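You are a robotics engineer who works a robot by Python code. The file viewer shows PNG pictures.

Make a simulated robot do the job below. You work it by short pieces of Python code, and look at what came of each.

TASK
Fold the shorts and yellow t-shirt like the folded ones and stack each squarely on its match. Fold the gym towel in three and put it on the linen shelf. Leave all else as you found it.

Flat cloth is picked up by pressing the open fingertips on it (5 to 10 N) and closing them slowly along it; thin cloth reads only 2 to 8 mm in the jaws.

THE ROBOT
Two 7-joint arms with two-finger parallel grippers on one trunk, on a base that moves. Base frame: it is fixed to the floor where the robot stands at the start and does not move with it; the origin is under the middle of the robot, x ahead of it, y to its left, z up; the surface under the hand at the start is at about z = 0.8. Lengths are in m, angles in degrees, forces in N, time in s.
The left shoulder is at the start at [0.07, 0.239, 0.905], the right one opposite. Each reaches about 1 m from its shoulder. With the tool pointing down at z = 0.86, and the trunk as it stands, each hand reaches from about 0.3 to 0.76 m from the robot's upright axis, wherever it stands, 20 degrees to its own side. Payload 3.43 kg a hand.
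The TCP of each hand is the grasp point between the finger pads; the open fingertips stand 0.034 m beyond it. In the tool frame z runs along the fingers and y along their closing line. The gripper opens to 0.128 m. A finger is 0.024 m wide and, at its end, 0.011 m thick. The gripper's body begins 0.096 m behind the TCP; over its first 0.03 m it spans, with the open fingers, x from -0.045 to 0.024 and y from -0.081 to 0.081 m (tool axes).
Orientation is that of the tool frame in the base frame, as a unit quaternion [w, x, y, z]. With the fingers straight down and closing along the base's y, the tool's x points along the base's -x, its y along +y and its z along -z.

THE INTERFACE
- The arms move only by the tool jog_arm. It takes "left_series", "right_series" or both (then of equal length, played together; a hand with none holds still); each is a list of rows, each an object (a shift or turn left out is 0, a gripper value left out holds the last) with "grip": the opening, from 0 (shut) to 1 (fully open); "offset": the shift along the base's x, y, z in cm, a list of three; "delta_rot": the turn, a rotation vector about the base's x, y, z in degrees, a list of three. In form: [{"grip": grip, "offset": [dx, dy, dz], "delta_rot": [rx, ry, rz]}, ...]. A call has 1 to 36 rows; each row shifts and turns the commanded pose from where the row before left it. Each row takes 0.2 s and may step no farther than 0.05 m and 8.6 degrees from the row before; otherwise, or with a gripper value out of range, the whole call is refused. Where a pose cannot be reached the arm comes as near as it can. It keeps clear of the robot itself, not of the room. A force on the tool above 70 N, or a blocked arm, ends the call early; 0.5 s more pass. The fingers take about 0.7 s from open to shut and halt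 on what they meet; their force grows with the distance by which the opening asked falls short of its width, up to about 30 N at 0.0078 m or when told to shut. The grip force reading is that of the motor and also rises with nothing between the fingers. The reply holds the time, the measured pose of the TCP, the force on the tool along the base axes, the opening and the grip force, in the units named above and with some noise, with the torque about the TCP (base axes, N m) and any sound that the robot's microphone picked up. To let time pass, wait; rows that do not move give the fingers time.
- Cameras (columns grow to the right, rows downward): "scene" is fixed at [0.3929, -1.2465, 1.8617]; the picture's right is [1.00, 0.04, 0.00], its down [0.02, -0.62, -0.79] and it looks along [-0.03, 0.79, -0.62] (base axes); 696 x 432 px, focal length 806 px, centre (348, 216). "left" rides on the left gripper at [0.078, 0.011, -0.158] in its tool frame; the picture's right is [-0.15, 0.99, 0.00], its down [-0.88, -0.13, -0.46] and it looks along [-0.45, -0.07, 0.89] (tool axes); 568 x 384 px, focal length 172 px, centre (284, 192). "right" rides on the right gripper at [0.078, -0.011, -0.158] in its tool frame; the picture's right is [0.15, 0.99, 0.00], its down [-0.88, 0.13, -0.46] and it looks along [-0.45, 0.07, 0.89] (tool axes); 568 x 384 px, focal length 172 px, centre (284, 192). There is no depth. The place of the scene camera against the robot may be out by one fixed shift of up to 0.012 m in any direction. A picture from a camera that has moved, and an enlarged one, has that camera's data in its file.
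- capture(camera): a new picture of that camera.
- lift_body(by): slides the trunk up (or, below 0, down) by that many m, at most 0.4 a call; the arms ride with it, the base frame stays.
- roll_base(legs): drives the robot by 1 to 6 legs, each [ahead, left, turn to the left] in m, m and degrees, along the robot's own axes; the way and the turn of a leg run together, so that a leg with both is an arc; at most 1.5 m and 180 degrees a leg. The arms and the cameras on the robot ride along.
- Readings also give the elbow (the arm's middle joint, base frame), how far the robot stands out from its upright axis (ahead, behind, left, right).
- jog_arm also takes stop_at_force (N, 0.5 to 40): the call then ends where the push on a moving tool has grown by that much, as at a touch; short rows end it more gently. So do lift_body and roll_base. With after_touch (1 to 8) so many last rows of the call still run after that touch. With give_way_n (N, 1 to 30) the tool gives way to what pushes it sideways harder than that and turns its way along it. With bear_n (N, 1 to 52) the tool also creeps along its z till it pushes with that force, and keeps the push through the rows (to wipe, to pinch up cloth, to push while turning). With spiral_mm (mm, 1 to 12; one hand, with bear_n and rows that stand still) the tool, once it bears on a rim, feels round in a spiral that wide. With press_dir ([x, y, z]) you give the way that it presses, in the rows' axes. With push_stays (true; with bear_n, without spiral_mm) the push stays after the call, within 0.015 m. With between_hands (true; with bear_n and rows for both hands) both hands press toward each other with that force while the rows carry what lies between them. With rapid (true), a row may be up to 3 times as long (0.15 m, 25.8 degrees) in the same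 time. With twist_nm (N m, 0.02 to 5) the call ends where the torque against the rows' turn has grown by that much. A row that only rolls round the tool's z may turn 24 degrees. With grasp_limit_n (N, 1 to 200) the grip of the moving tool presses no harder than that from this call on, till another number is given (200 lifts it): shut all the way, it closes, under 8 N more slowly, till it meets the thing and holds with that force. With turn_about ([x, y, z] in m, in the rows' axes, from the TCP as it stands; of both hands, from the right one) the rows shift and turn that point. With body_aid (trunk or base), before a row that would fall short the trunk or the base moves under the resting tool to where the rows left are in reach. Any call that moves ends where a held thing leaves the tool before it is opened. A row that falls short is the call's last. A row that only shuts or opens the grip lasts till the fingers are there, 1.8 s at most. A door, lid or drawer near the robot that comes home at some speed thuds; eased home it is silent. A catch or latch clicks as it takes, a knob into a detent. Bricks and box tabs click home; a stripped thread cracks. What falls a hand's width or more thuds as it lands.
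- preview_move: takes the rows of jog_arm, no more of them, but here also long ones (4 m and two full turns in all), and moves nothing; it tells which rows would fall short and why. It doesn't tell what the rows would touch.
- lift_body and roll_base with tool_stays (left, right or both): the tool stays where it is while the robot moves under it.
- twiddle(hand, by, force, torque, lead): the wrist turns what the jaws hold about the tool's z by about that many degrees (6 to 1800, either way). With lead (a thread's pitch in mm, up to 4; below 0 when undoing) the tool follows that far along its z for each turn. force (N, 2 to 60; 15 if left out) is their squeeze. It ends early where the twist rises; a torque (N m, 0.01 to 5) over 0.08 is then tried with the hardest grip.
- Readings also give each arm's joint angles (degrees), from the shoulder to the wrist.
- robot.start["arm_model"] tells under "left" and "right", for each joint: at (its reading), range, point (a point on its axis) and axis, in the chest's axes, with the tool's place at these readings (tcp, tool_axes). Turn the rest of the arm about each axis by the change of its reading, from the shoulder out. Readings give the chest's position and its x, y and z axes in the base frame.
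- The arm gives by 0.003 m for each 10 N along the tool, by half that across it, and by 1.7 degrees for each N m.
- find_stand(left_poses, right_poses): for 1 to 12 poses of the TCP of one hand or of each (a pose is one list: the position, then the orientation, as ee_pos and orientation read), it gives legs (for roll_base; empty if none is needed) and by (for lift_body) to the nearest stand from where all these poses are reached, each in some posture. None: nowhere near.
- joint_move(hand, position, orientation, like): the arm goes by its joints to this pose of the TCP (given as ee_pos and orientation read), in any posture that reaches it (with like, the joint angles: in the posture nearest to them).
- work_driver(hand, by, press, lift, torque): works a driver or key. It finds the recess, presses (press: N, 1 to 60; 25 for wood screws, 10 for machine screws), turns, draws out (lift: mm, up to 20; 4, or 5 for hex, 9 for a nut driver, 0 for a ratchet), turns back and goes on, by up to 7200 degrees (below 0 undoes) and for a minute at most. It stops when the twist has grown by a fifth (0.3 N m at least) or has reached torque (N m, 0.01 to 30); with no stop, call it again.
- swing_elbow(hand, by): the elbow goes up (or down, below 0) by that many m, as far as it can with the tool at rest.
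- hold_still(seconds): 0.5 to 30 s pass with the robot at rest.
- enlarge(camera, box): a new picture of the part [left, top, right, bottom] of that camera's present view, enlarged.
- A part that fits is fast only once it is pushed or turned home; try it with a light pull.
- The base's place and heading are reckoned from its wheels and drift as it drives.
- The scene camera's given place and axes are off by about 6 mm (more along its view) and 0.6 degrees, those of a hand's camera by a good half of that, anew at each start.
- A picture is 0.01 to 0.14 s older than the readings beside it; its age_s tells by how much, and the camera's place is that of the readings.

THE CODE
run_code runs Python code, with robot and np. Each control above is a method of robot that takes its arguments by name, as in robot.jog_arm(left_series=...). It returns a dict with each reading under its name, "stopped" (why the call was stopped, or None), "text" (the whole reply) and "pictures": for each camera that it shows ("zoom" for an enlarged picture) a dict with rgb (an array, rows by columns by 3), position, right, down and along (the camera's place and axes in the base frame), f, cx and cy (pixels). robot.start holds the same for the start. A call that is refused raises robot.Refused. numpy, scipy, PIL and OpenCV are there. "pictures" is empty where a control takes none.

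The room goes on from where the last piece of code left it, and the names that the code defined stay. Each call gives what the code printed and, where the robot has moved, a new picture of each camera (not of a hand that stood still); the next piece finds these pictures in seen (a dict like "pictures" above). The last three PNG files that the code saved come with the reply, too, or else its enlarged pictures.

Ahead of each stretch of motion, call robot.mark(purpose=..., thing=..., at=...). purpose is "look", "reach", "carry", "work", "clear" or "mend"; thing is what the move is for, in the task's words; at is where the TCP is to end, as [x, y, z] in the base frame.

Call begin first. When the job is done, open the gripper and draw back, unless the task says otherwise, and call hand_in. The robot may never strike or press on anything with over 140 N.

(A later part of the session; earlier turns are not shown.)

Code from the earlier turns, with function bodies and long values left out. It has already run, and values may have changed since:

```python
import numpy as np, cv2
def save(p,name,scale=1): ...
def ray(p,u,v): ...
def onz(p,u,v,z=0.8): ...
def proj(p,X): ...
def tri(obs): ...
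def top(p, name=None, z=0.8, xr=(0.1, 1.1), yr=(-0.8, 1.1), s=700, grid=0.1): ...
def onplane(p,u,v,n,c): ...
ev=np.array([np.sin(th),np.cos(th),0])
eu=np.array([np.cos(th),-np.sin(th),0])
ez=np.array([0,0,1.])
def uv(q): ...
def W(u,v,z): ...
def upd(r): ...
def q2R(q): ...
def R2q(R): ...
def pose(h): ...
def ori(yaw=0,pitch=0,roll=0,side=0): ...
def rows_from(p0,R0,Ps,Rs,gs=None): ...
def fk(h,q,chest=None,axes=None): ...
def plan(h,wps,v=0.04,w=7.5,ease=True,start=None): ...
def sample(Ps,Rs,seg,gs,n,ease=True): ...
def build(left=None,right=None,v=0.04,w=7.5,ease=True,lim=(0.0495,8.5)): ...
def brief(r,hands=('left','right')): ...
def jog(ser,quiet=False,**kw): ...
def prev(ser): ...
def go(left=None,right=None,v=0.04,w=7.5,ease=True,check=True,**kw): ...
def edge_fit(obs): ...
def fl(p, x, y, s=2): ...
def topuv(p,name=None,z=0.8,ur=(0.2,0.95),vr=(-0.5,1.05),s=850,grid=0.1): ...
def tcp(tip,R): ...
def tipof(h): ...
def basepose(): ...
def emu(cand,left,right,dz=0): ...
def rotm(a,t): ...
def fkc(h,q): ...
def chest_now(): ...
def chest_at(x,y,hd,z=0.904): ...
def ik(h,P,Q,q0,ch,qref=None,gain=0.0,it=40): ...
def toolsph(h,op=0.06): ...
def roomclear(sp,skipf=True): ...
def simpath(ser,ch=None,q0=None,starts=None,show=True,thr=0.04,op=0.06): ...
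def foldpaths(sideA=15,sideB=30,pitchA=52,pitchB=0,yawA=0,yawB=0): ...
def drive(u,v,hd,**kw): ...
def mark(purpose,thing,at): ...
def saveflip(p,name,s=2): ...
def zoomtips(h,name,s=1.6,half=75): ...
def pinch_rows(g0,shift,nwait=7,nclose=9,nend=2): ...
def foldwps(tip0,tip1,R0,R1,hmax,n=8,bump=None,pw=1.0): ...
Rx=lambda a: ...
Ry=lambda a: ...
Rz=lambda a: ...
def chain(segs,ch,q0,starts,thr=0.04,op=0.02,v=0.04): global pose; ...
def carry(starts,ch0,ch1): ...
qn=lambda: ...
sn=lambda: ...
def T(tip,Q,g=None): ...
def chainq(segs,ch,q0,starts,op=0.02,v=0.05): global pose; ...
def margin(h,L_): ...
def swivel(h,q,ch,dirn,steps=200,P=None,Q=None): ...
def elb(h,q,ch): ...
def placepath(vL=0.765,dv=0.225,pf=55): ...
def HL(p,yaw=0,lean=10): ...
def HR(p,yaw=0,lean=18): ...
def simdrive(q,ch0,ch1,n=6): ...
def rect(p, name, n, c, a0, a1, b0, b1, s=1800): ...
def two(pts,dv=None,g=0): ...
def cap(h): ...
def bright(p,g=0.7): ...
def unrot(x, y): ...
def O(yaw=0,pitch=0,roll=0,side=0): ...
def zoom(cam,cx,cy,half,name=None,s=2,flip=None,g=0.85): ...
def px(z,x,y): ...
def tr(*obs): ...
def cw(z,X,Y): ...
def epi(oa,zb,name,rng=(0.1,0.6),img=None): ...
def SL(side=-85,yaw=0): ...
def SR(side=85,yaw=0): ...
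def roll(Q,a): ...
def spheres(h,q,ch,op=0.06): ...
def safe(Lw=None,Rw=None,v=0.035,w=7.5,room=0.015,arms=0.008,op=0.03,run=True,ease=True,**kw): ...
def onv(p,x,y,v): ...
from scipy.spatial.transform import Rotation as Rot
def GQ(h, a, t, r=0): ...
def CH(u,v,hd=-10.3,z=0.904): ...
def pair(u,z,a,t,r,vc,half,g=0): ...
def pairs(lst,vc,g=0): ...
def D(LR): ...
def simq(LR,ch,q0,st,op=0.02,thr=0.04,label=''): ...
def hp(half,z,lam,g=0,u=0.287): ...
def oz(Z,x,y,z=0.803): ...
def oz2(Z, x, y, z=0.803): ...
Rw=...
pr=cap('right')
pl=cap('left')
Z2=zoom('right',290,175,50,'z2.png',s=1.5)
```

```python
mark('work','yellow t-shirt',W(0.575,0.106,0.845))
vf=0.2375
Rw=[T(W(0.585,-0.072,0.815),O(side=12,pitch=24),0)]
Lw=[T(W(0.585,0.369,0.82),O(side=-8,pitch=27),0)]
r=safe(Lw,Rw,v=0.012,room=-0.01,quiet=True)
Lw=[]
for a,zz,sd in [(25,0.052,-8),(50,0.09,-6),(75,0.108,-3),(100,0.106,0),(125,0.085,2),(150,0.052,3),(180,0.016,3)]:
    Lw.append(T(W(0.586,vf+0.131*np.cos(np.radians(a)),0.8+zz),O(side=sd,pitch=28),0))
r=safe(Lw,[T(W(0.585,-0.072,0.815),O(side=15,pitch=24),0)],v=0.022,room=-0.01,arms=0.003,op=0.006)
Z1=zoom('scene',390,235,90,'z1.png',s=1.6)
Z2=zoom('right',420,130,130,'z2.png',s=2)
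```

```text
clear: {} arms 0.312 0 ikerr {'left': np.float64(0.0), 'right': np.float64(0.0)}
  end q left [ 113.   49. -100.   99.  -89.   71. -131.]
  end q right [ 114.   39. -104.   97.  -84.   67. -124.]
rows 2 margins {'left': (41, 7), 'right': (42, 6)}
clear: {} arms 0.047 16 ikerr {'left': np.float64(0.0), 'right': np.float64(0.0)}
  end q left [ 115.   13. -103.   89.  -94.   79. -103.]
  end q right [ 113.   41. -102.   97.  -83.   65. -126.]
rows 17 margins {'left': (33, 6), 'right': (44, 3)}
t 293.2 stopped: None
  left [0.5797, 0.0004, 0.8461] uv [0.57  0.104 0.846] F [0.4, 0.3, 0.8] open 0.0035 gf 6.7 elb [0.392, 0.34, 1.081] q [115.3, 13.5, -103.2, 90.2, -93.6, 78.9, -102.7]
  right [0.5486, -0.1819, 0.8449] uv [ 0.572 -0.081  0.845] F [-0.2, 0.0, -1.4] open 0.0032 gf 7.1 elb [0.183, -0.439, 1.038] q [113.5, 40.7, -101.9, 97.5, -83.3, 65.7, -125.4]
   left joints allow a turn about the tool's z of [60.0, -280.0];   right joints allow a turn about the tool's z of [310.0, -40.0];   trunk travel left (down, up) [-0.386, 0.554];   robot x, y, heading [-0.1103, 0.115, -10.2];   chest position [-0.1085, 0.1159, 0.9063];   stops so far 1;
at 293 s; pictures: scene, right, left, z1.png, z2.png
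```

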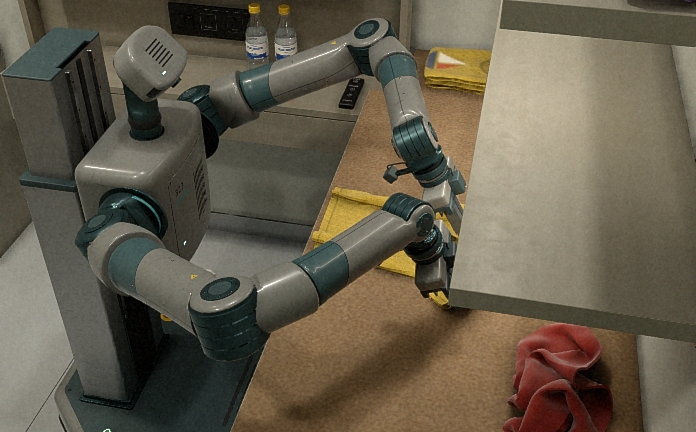

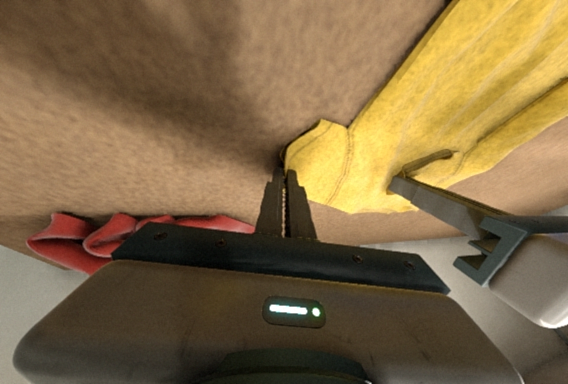

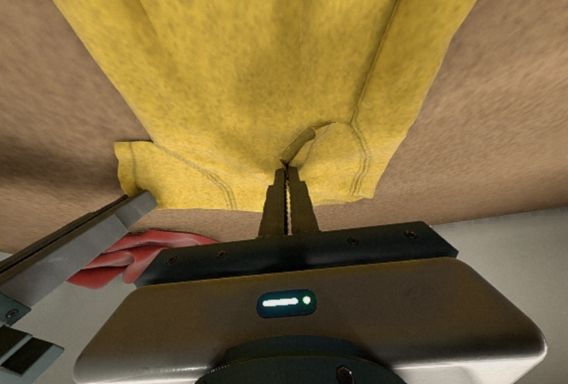

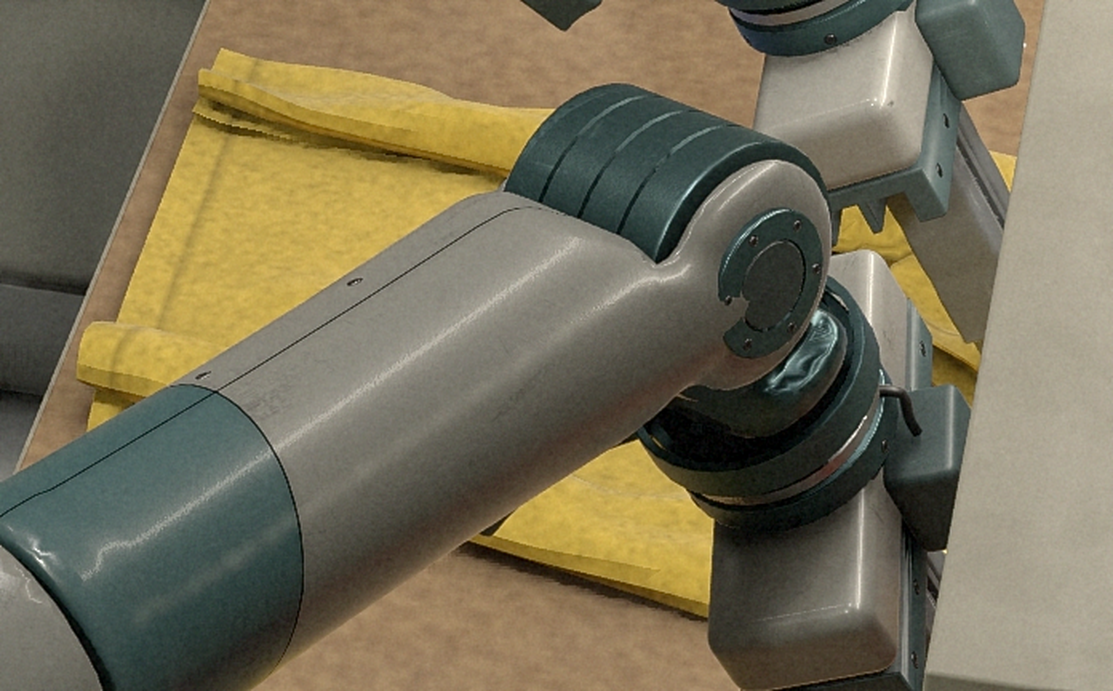

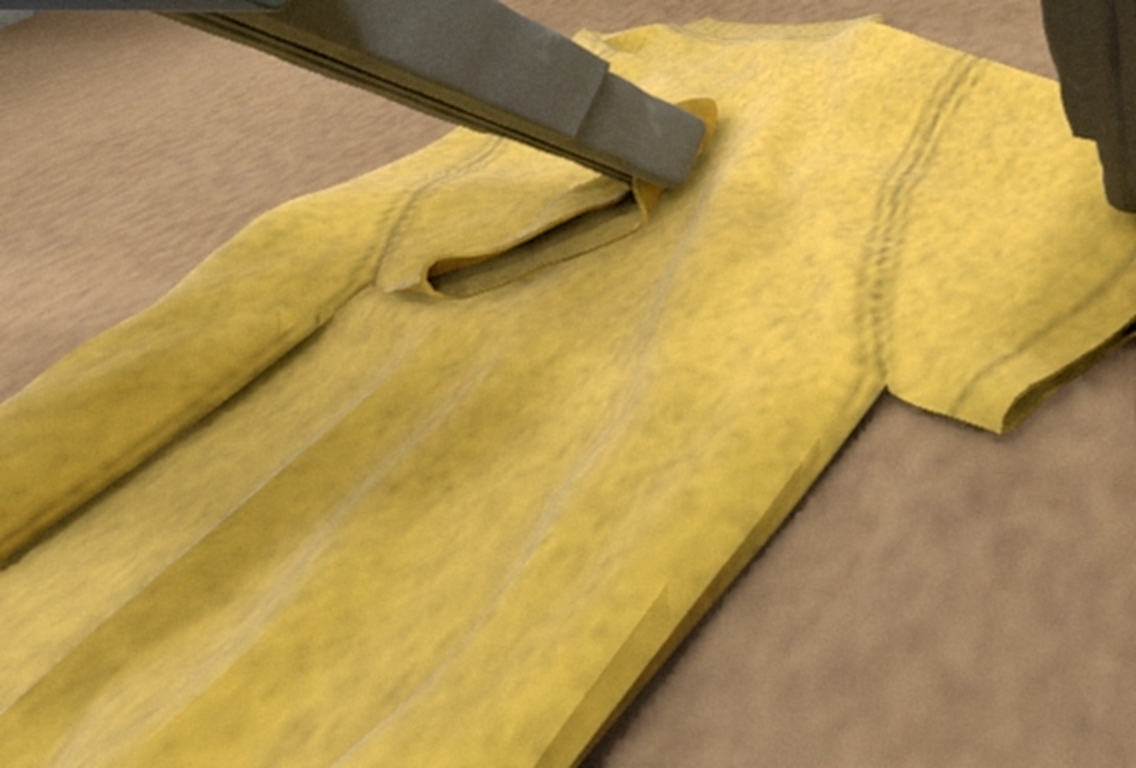

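```python
pl=cap('left')
topuv(pl,'t2.png',z=0.806,ur=(0.35,0.78),vr=(-0.15,0.45),s=1800,grid=0.05)
topuv(cap('scene'),'t.png',z=0.806,ur=(0.22,0.62),vr=(-0.15,0.45),s=1800,grid=0.05)
```

```text
at 293 s; pictures: t2.png, t.png
```

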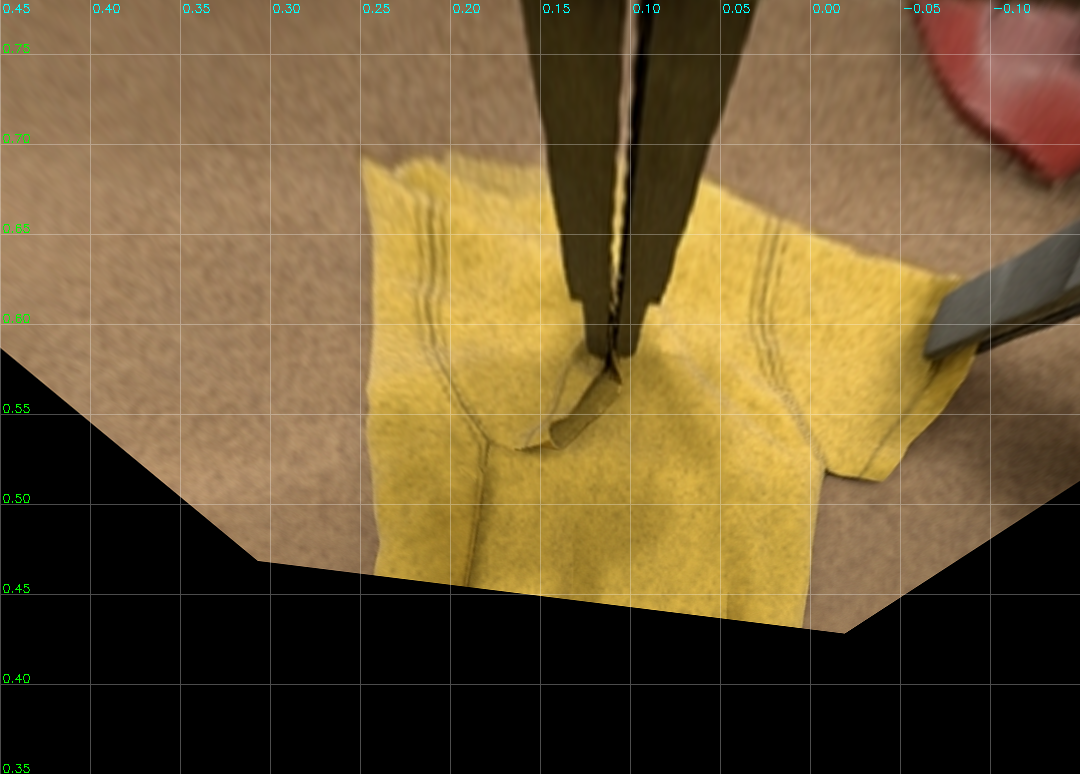

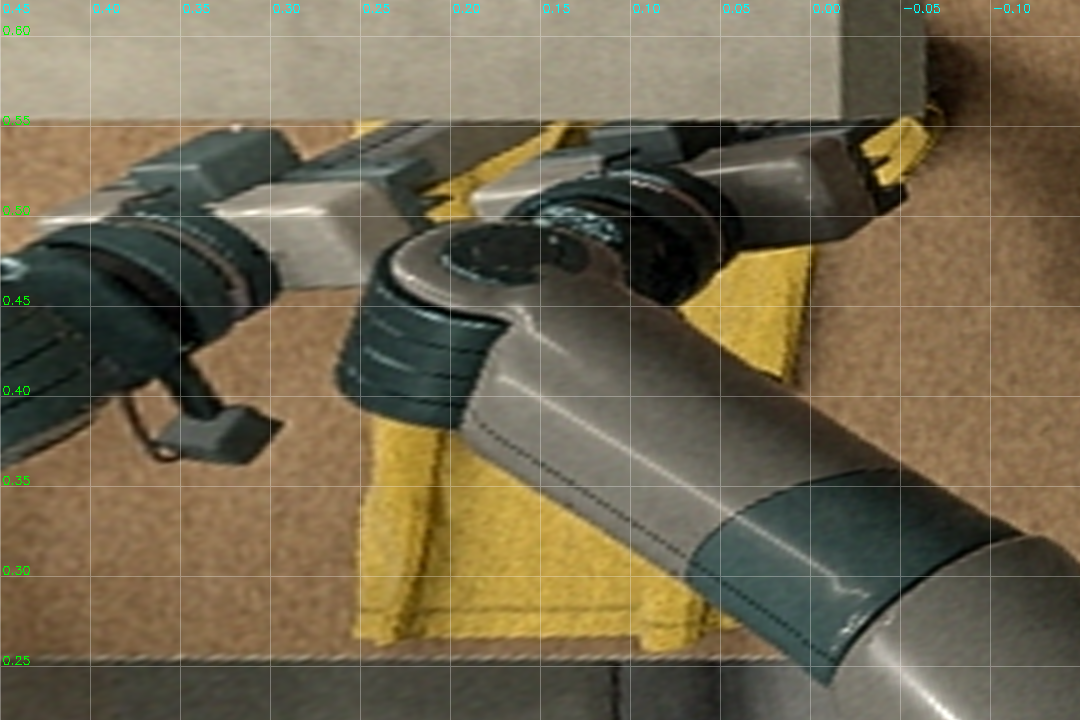

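```python
mark('work','yellow t-shirt',W(0.57,0.092,0.845))
r=safe([T(W(0.586,0.091,0.814),O(side=0,pitch=28),0)],None,v=0.012,room=-0.01,arms=-0.05,op=0.006,quiet=True)
mark('clear','yellow t-shirt',W(0.40,0.36,0.90))
jog({'left_series':[{'grip':0.18},{'grip':0.18}]},quiet=True)
Lw=[T(W(0.575,0.093,0.855),O(side=0,pitch=28),0.18),T(W(0.51,0.2,0.89),O(side=-4,pitch=20),0.4),T(W(0.40,0.40,0.89),O(side=-10,pitch=5),0.7)]
r=safe(Lw,None,v=0.04,room=0.0,arms=0.0,op=0.03,quiet=True)
mark('work','yellow t-shirt',W(0.57,0.202,0.845))
vf=0.065;rad=0.137
Rw=[]
for a,zz,sd in [(25,0.052,12),(50,0.092,10),(75,0.11,8),(100,0.108,5),(125,0.088,3),(150,0.056,0),(180,0.02,0)]:
    Rw.append(T(W(0.586,vf-rad*np.cos(np.radians(a)),0.8+zz),O(side=sd,pitch=28),0))
r=safe(None,Rw,v=0.022,room=-0.01,arms=0.003,op=0.006)
topuv(cap('right'),'t2.png',z=0.806,ur=(0.35,0.78),vr=(-0.15,0.45),s=1800,grid=0.05)
Z1=zoom('left',130,170,130,'z1.png',s=2)
```

```text
clear: {} arms 0.039 1 ikerr {'left': np.float64(0.0)}
  end q left [ 114.   13. -102.   90.  -94.   77. -103.]
rows 2 margins {'left': (36, 2)}
clear: {} arms 0.037 0 ikerr {'left': np.float64(0.0)}
  end q left [ 122.   57.  -94.  106.  -64.   96. -128.]
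rows 11 margins {'left': (19, 6)}
clear: {} arms 0.092 17 ikerr {'right': np.float64(0.0)}
  end q right [ 116.   -0. -106.   77.  -88.   74. -103.]
rows 18 margins {'right': (23, 2)}
t 307.8 stopped: None
  right [0.5973, 0.0957, 0.8492] uv [0.571 0.201 0.849] F [1.0, -0.3, -0.6] open 0.0032 gf 6.6 elb [0.299, -0.168, 1.092] q [117.0, -0.1, -105.8, 78.0, -88.2, 74.0, -102.1]
   right joints allow a turn about the tool's z of [270.0, -70.0];   trunk travel left (down, up) [-0.386, 0.554];   robot x, y, heading [-0.1103, 0.115, -10.2];   chest position [-0.1085, 0.1184, 0.9054];   stops so far 1;
at 309 s; pictures: scene, right, left, t2.png, z1.png
```

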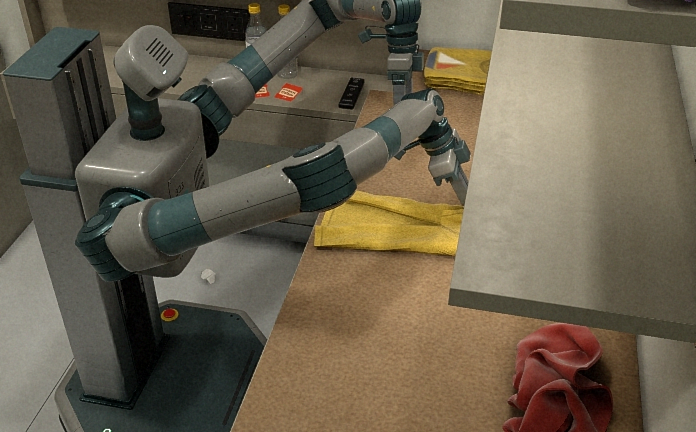

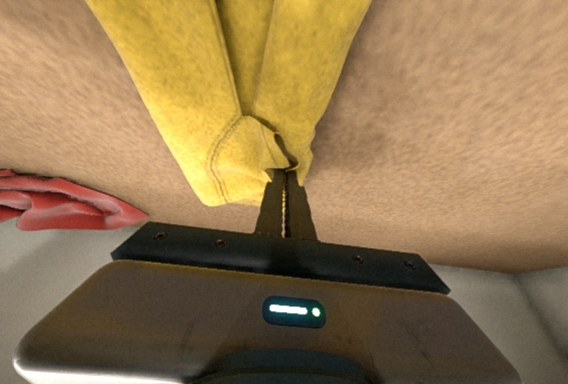

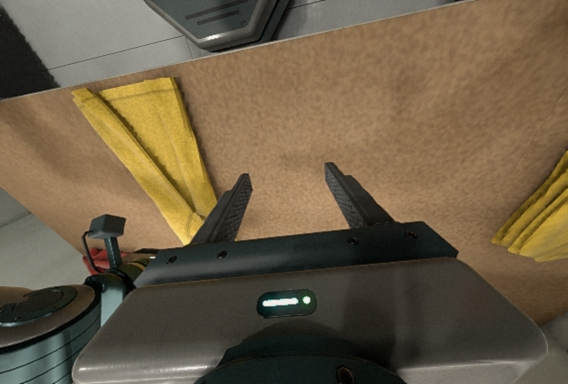

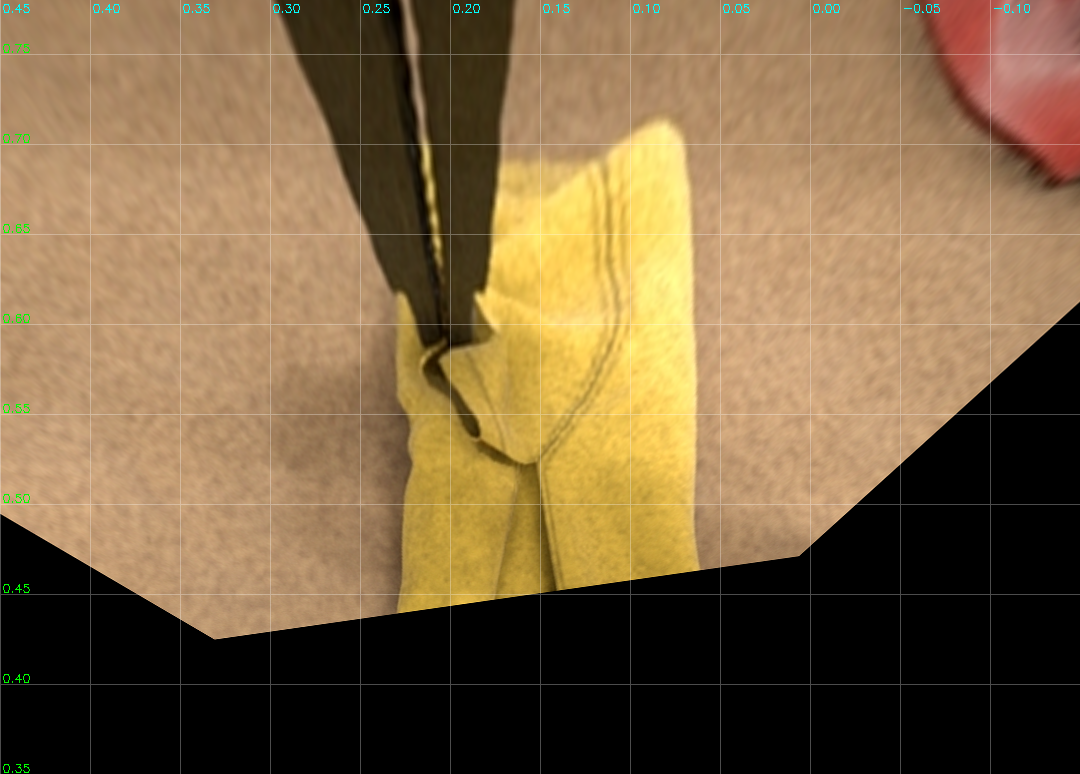

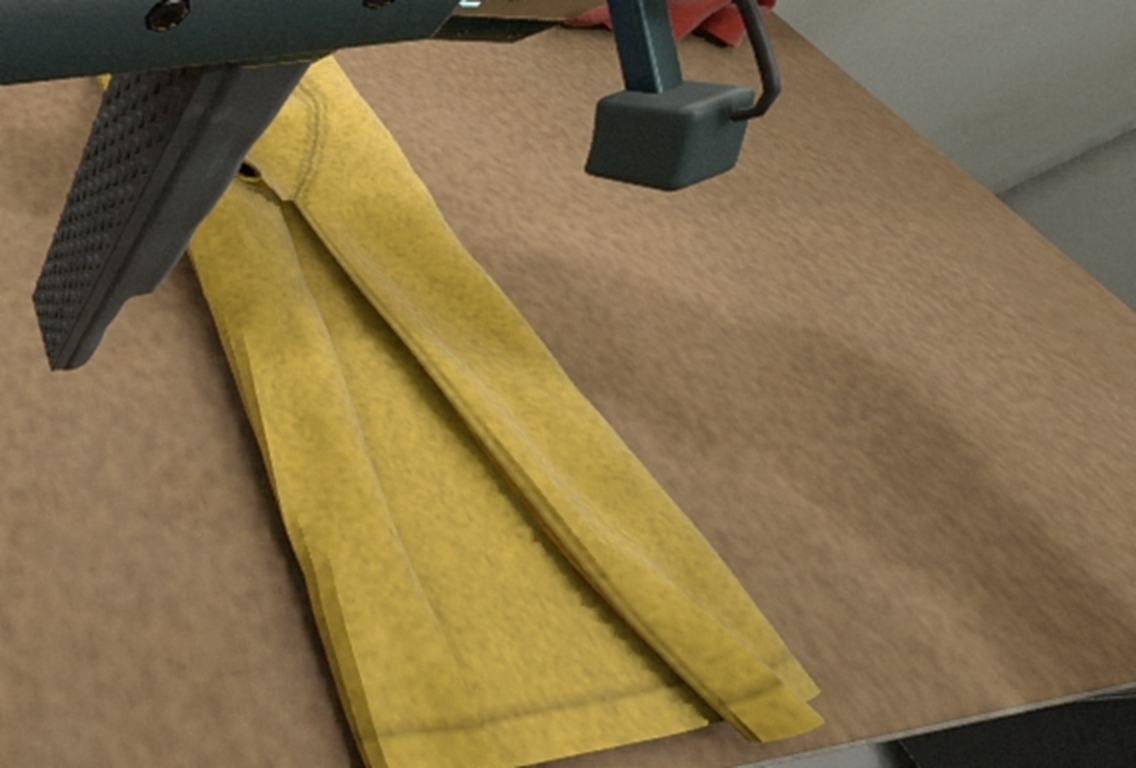

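```python
topuv(cap('left'),'t2.png',z=0.806,ur=(0.22,0.58),vr=(-0.05,0.35),s=2200,grid=0.05)
topuv(cap('scene'),'t.png',z=0.806,ur=(0.22,0.58),vr=(-0.05,0.35),s=2200,grid=0.05)
Z1=zoom('left',130,105,60,'z1.png',s=2)
```

```text
at 312 s; pictures: t2.png, t.png, z1.png
```

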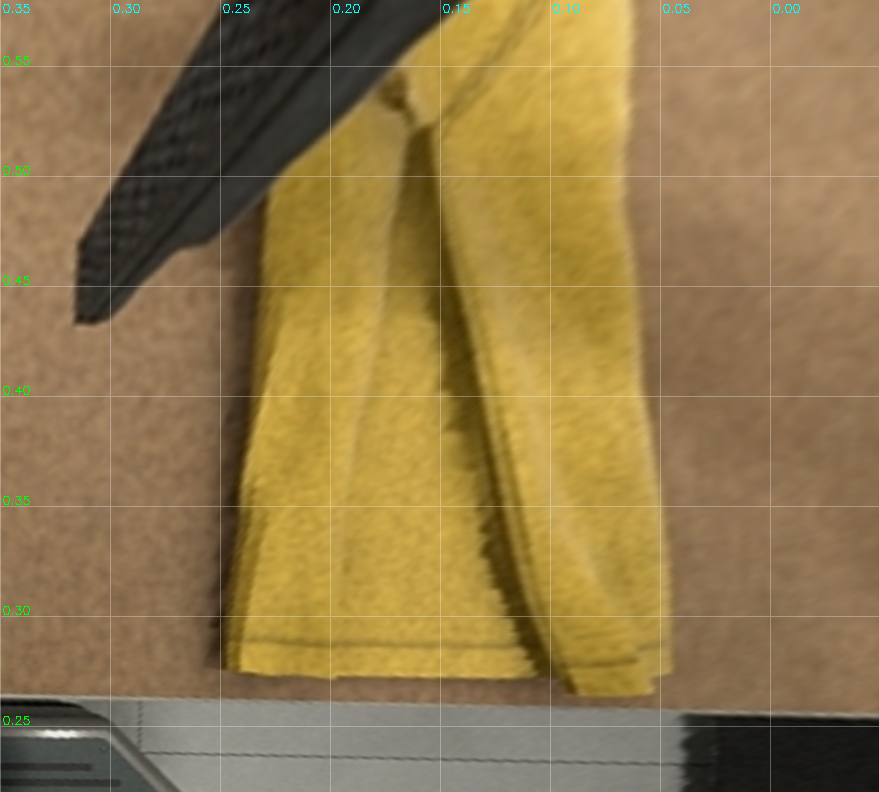

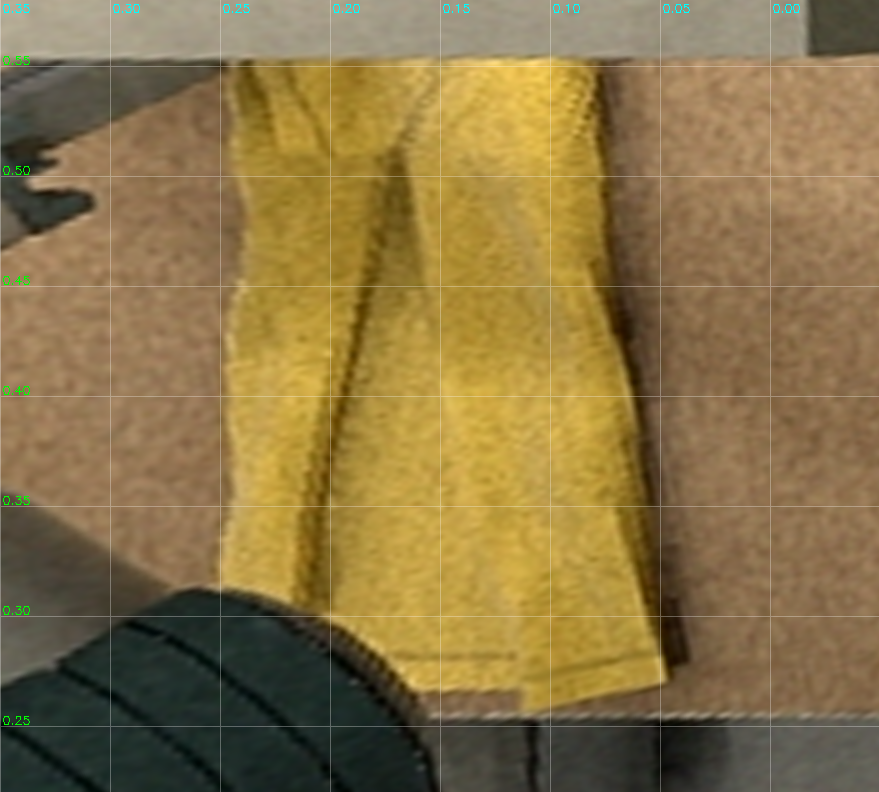

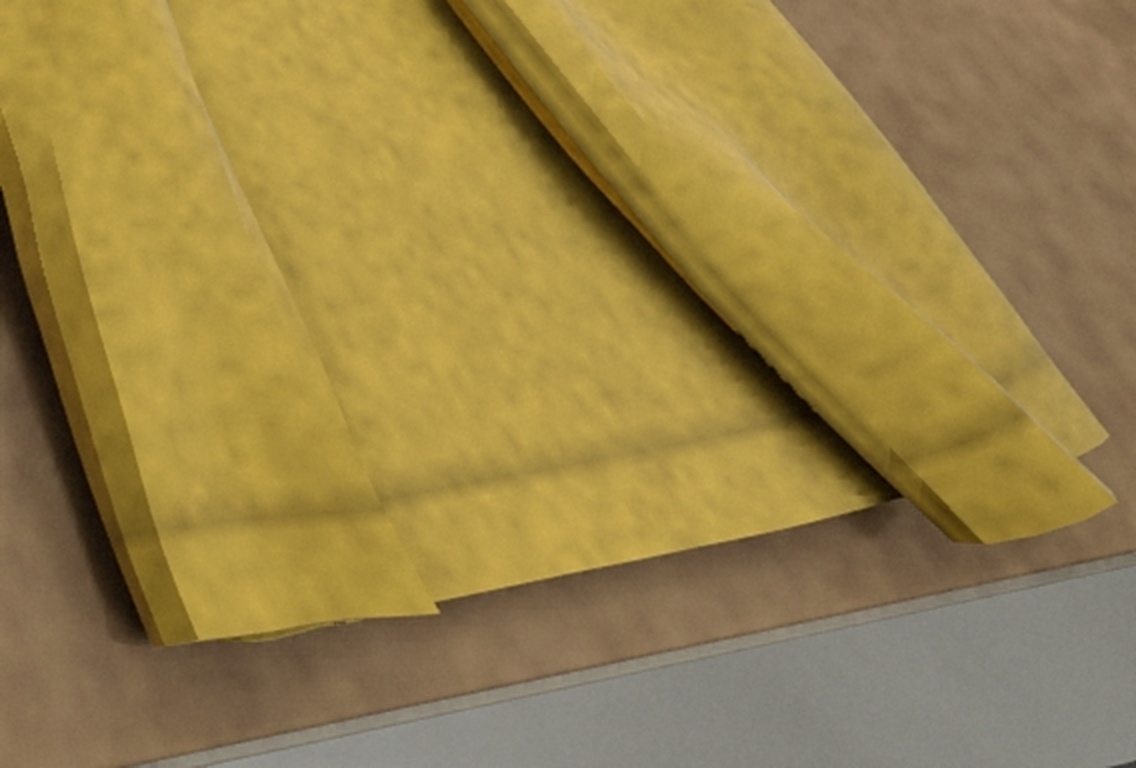

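```python
for f in [HL,HR]:
    for kw in [dict(p=0),dict(p=30)]:
        M=f(**kw).as_matrix(); print(f.__name__,kw,[uv(M[:,i]).round(2).tolist() for i in range(3)])
def PU(h,pitch,lean,cam='in'):
    # closing along u; lean = wrist outward; pitch = wrist toward robot
    s=1 if h=='right' else -1
    base=O(yaw=-90*s if cam=='in' else 90*s)
    return Rot.from_rotvec(-np.radians(pitch)*ev)*Rot.from_rotvec(np.radians(s*lean)*eu)*base
for h in ['left','right']:
    M=PU(h,30,20).as_matrix(); print(h,[uv(M[:,i]).round(2).tolist() for i in range(3)])
ch=chest_now();q=qn();st=sn();vm=0.146
q,st=simq(([T(W(0.33,0.25,0.87),O(side=-4),1),T(W(0.30,vm,0.81),O(),1)],[T(W(0.57,0.19,0.86),O(pitch=28),0.2),T(W(0.50,0.0,0.89),O(pitch=15,yaw=-30,side=10),0.3),T(W(0.36,-0.07,0.89),PU('right',5,20),0.3)]),ch,q,st)
q,st=simq(([T(W(0.30,0.2,0.86),O(yaw=30,side=-8),0.6),T(W(0.285,vm+0.058,0.85),PU('left',5,20),0.3),T(W(0.28,vm+0.058,0.81),PU('left',5,20),0.3)],[T(W(0.32,-0.03,0.87),PU('right',5,20),0.3),T(W(0.285,vm-0.058,0.85),PU('right',5,20),0.3),T(W(0.28,vm-0.058,0.81),PU('right',5,20),0.3)]),ch,q,st)
L=[];R=[]
for (u,z,p) in [(0.30,0.87,8),(0.40,0.95,15),(0.52,0.94,25),(0.62,0.88,28),(0.675,0.825,22)]:
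    L.append(T(W(u,vm+0.058,z),PU('left',p,20),0));R.append(T(W(u,vm-0.058,z),PU('right',p,20),0))
q,st=simq((L,R),ch,q,st)
```

```text
HL {'p': 0} [[-0.0, -0.98, -0.17], [-1.0, 0.0, 0.0], [0.0, 0.17, -0.98]]
HL {'p': 30} [[0.09, -0.98, -0.15], [-0.87, 0.0, -0.5], [0.49, 0.17, -0.85]]
HR {'p': 0} [[-1.0, 0.0, 0.0], [0.0, 0.95, 0.31], [0.0, 0.31, -0.95]]
HR {'p': 30} [[-0.87, -0.0, -0.5], [-0.15, 0.95, 0.27], [0.48, 0.31, -0.82]]
left [[-0.17, -0.94, 0.3], [-0.87, -0.0, -0.5], [0.47, -0.34, -0.81]]
right [[-0.17, 0.94, 0.3], [0.87, 0.0, 0.5], [0.47, 0.34, -0.81]]
 | l n19 e0.000 mg(19, 6) j3 q[122, 24, -97, 120, -62, 81, -88] el[0.19, 0.52, 1.12] | r n19 e0.000 mg(24, 2) j6 q[132, 50, -105, 117, -54, 74, -27] el[0.24, -0.41, 1.1] arms0.08 {}
 | l n15 e0.000 mg(8, 4) j7 q[133, 45, -111, 136, -63, 57, -8] el[0.07, 0.64, 1.12] | r n15 e0.000 mg(12, 4) j5 q[131, 30, -108, 132, -66, 52, 3] el[0.29, -0.28, 1.15] arms0.04 {}
 | l n12 e0.000 mg(10, 4) j9 q[113, 26, -108, 72, -67, 60, -52] el[0.22, 0.55, 1.05] | r n12 e0.000 mg(14, 4) j10 q[112, 17, -107, 68, -69, 60, -45] el[0.37, -0.17, 1.05] arms0.04 {'l:shelf': (0.016, 10, 27), 'r:shelf': (0.016, 10, 27)}
at 312 s; pictures: none, as the robot has not moved
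```

```python
mark('clear','yellow t-shirt',W(0.36,-0.07,0.92))
jog({'right_series':[{'offset':((-0.008*ev-0.002*ez)*100).tolist()},{'grip':0.18},{'grip':0.18}]},quiet=True)
vm=0.146
Rw=[T(W(0.575,0.192,0.858),O(pitch=28),0.18),T(W(0.50,0.02,0.89),O(pitch=15,yaw=-30,side=10),0.3),T(W(0.34,-0.075,0.88),PU('right',5,20),0.31)]
Lw=[T(W(0.39,0.385,0.89),O(side=-9,pitch=4),0.8),T(W(0.335,0.27,0.88),O(side=-4),1),T(W(0.298,vm,0.835),O(),1)]
mark('reach','yellow t-shirt',W(0.298,vm,0.85))
r=safe(Lw,Rw,v=0.04,room=0.0,arms=0.01,op=0.128)
Z1=zoom('left',284,170,100,'z1.png',s=2)
```

```text
clear: {} arms 0.081 1 ikerr {'left': np.float64(0.0), 'right': np.float64(0.0)}
  end q left [124.  24. -96. 119. -59.  83. -89.]
  end q right [ 132.   53. -105.  121.  -55.   74.  -25.]
rows 17 margins {'left': (19, 6), 'right': (23, 4)}
t 322.4 stopped: None
  left [0.3181, 0.0897, 0.8702] uv [0.297 0.145 0.87 ] F [0.0, 0.8, -0.2] open 0.128 gf 0.0 elb [0.357, 0.426, 1.128] q [123.8, 24.6, -94.9, 119.4, -58.8, 83.6, -88.4]
  right [0.3159, -0.146, 0.9119] uv [ 0.337 -0.087  0.912] F [-0.7, -0.1, -0.7] open 0.0394 gf 0.1 elb [0.069, -0.484, 1.094] q [132.7, 52.4, -104.7, 121.4, -54.9, 73.3, -24.5]
   left joints allow a turn about the tool's z of [90.0, -310.0];   right joints allow a turn about the tool's z of [220.0, -160.0];   trunk travel left (down, up) [-0.386, 0.554];   robot x, y, heading [-0.1103, 0.115, -10.2];   chest position [-0.1095, 0.1162, 0.9057];   stops so far 1;
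at 322 s; pictures: scene, right, left, z1.png
```

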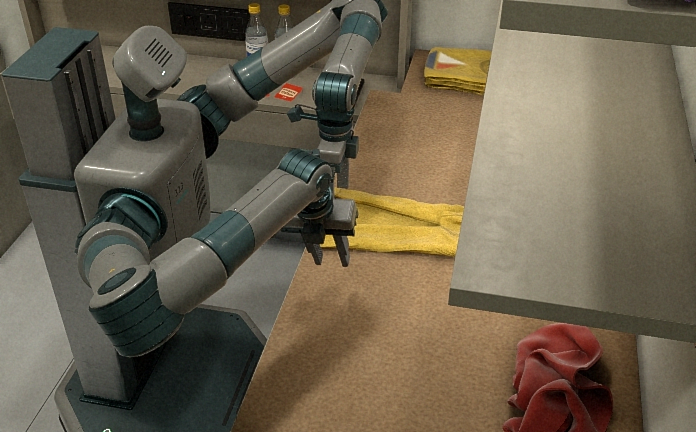

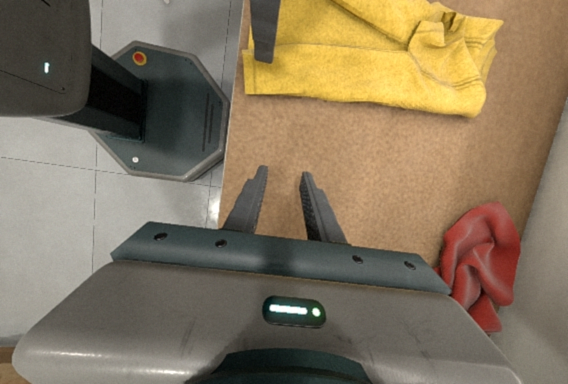

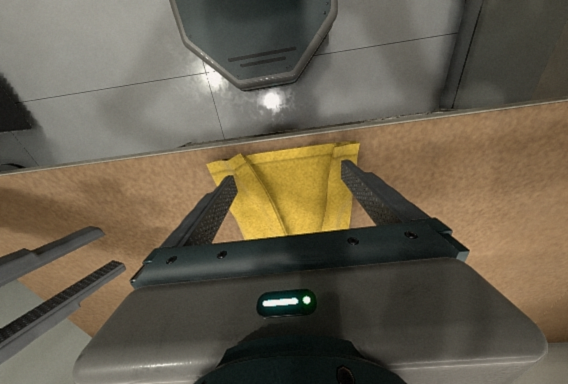

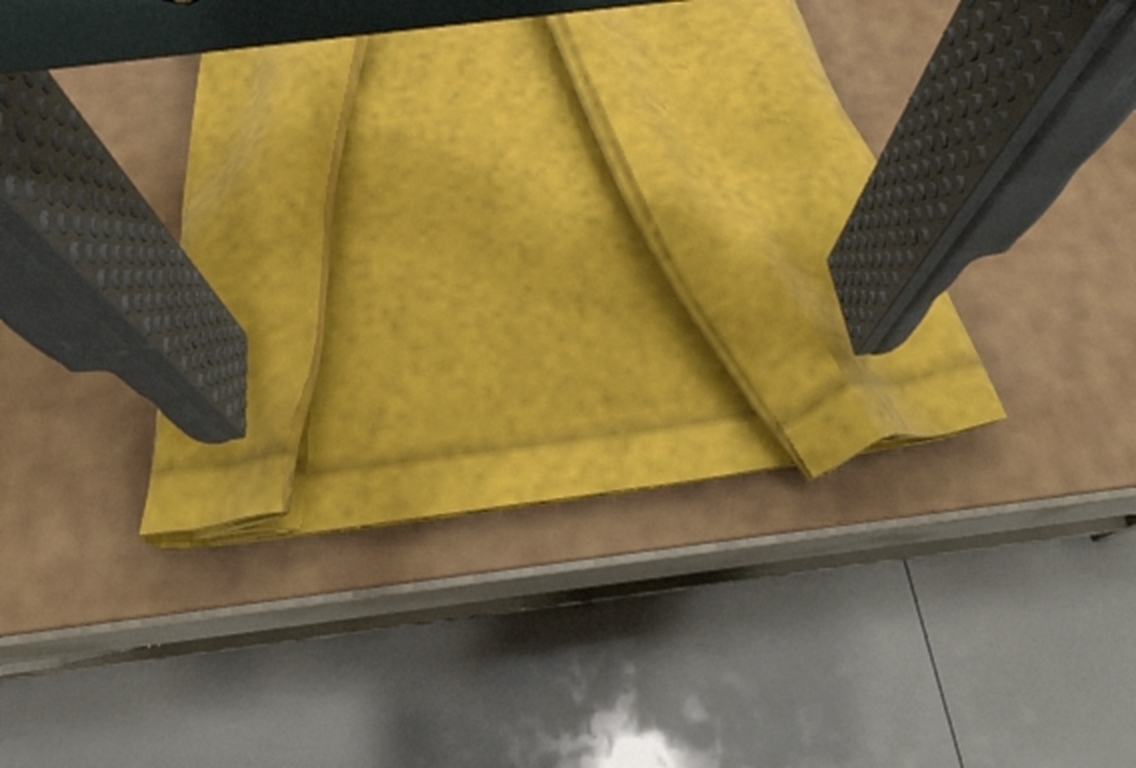

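```python
print(oz2(Z1,141,537,0.808),oz2(Z1,285,512,0.81),oz2(Z1,812,476,0.812),oz2(Z1,1004,417,0.803),oz2(Z1,560,500,0.803),oz2(Z1,560,560,0.80))
mark('work','yellow t-shirt',W(0.298,vm,0.84))
r=safe([T(W(0.298,vm,0.814),O(),1)],None,v=0.02,room=-0.01,arms=0.0,op=0.128,quiet=True)
rows=[{'offset':[0,0,0]}]*5+[{'offset':[0,0,0],'grip':g} for g in np.linspace(0.92,0.45,7)]+[{'offset':[0,0,0]}]
r=jog({'left_series':rows},bear_n=4,press_dir=[0,0,-1])
Z1=zoom('left',284,170,100,'z1.png',s=2)
Z2=zoom('right',370,90,135,'z2.png',s=2,flip=False)
```

```text
[0.277 0.245 0.808] [0.278 0.212 0.81 ] [0.267 0.094 0.812] [0.277 0.042 0.803] [0.273 0.151 0.803] [0.26  0.153 0.8  ]
clear: {} arms 0.121 0 ikerr {'left': np.float64(0.0)}
  end q left [122.  24. -97. 120. -61.  82. -88.]
rows 2 margins {'left': (24, 4)}
t 331.3 stopped: None
  left [0.3195, 0.0903, 0.8393] uv [0.298 0.146 0.839] F [-1.1, -1.5, 4.4] open 0.0576 gf 1.3 elb [0.366, 0.425, 1.113] q [121.5, 24.6, -97.0, 121.5, -61.9, 80.9, -87.3]
   left joints allow a turn about the tool's z of [90.0, -300.0];   trunk travel left (down, up) [-0.386, 0.554];   robot x, y, heading [-0.1103, 0.115, -10.2];   chest position [-0.1097, 0.116, 0.9057];   stops so far 1;
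at 331 s; pictures: scene, left, z1.png, z2.png
```

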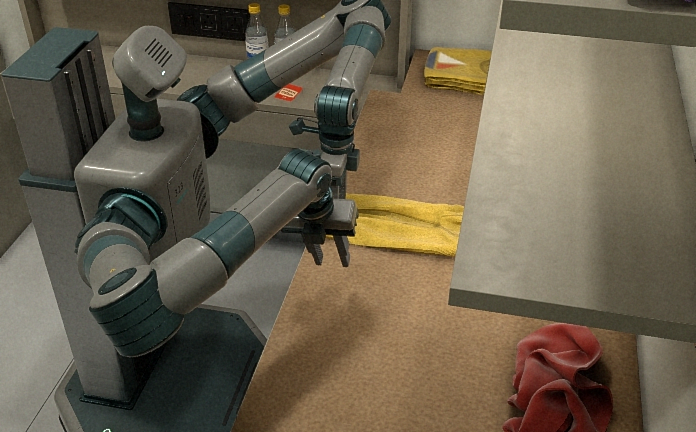

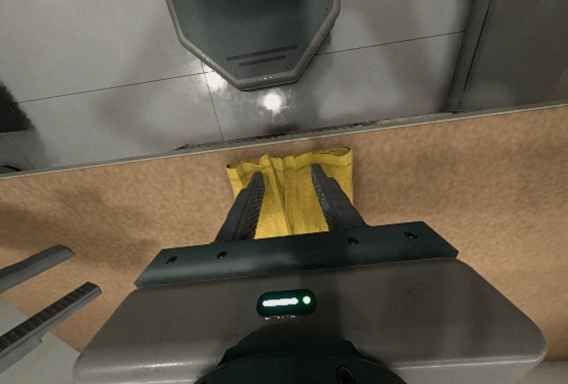

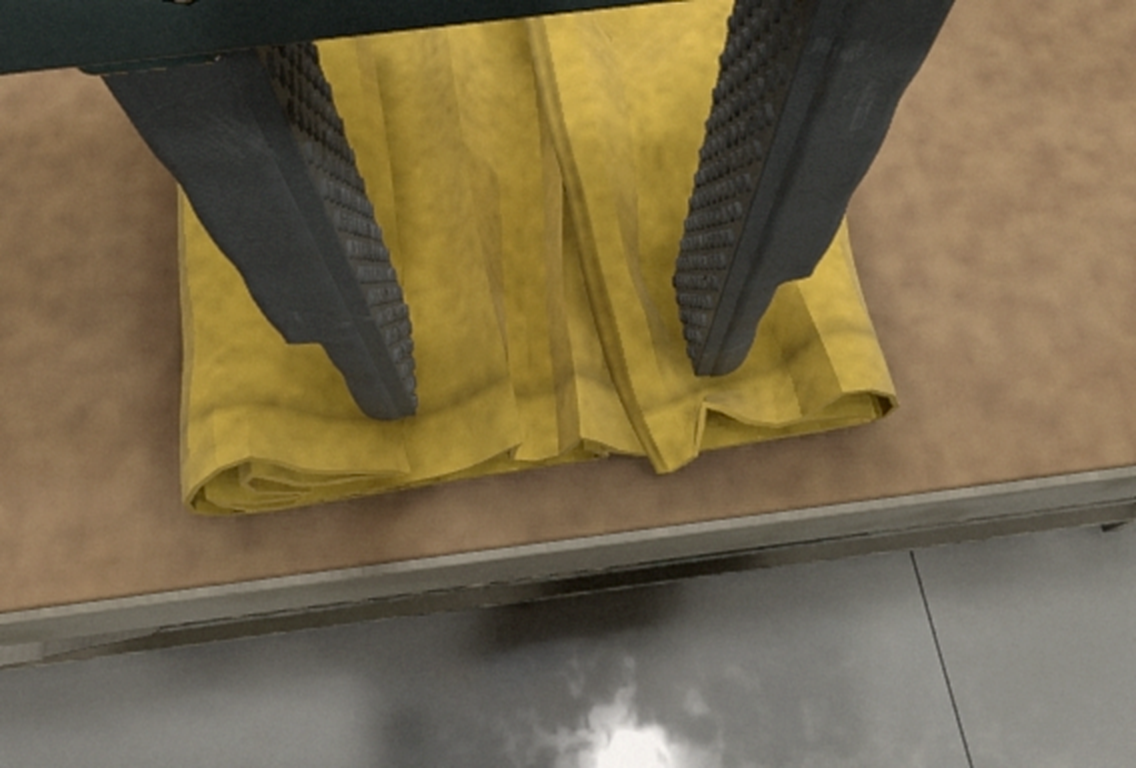

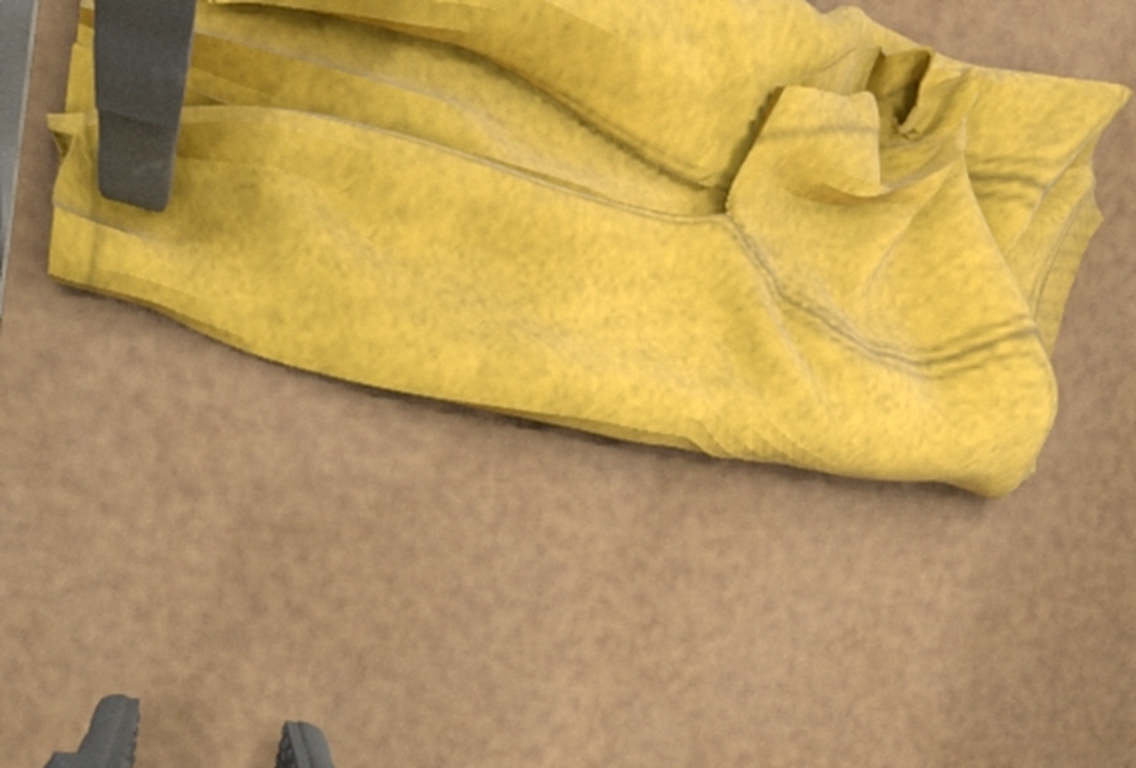

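```python
print(oz2(Z1,183,500,0.805),oz2(Z1,898,405,0.805),oz2(Z1,220,516,0.801),oz2(Z1,880,420,0.801))
a=oz2(Z1,183,500,0.805);b=oz2(Z1,898,405,0.805);vm=(a[1]+b[1])/2;print(vm,a[1]-b[1])
mark('reach','yellow t-shirt',W(0.285,vm,0.86))
Lw=[T(W(0.298,vm+0.004,0.838),O(yaw=8,side=-2),0.45),T(W(0.295,0.195,0.86),O(yaw=45,side=-10),0.4),T(W(0.286,vm+0.058,0.845),PU('left',-5,20),0.31)]
Rw=[T(W(0.33,-0.06,0.878),PU('right',3,20),0.31),T(W(0.31,-0.01,0.868),PU('right',0,20),0.31),T(W(0.286,vm-0.058,0.845),PU('right',-5,20),0.31)]
for h in ['left','right']:
    M=PU(h,-5,20).as_matrix(); print(h,[uv(M[:,i]).round(2).tolist() for i in range(3)])
r=safe(Lw,Rw,v=0.04,room=0.0,arms=0.01,op=0.05,run=False)
for h in ['left','right']:
    M=PU(h,5,20).as_matrix(); print(h,[uv(M[:,i]).round(2).tolist() for i in range(3)])
```

```text
[0.277 0.226 0.805] [0.275 0.081 0.805] [0.274 0.22  0.801] [0.274 0.084 0.801]
0.1535 0.14500000000000002
left [[0.03, -0.94, 0.34], [-1.0, -0.0, 0.09], [-0.08, -0.34, -0.94]]
right [[0.03, 0.94, 0.34], [1.0, 0.0, -0.09], [-0.08, 0.34, -0.94]]
clear: {} arms 0.042 13 ikerr {'left': np.float64(0.0), 'right': np.float64(0.0)}
  end q left [ 132.   45. -109.  125.  -48.   67.  -19.]
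  end q right [ 128.   30. -104.  121.  -50.   60.   -7.]
rows 14 margins {'left': (17, 4), 'right': (21, 4)}
left [[-0.03, -0.94, 0.34], [-1.0, -0.0, -0.09], [0.08, -0.34, -0.94]]
right [[-0.03, 0.94, 0.34], [1.0, 0.0, 0.09], [0.08, 0.34, -0.94]]
at 331 s; pictures: scene
```

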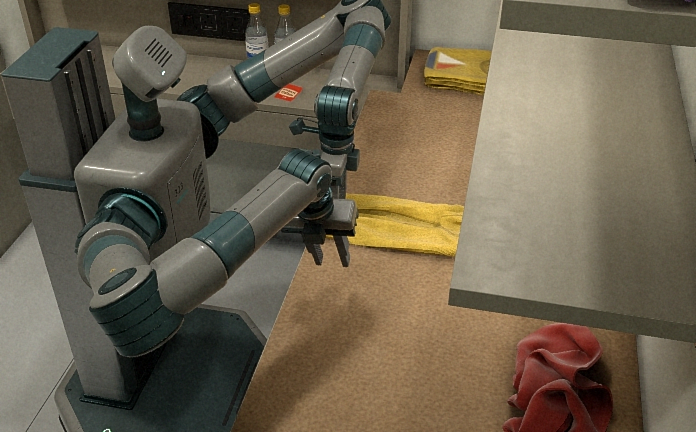

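```python
mark('work','yellow t-shirt',W(0.298,0.142,0.84))
d=(-0.004*ev*100/4).tolist()
rows=[{'offset':[0,0,0]}]+[{'offset':d,'grip':g} for g in np.linspace(0.51,0.69,4)]+[{'offset':[0,0,0]}]
r=jog({'left_series':rows},bear_n=4,press_dir=[0,0,-1])
Z1=zoom('left',284,170,100,'z1.png',s=2)
```

```text
t 332.8 stopped: None
  left [0.3189, 0.0878, 0.8387] uv [0.298 0.143 0.839] F [-0.4, 2.5, 3.9] open 0.0877 gf 0.0 elb [0.366, 0.42, 1.115] q [121.6, 23.9, -97.1, 121.3, -62.1, 81.1, -86.7]
   left joints allow a turn about the tool's z of [90.0, -310.0];   trunk travel left (down, up) [-0.386, 0.554];   robot x, y, heading [-0.1103, 0.1151, -10.2];   chest position [-0.1096, 0.1164, 0.9058];   stops so far 1;
at 333 s; pictures: scene, left, z1.png
```

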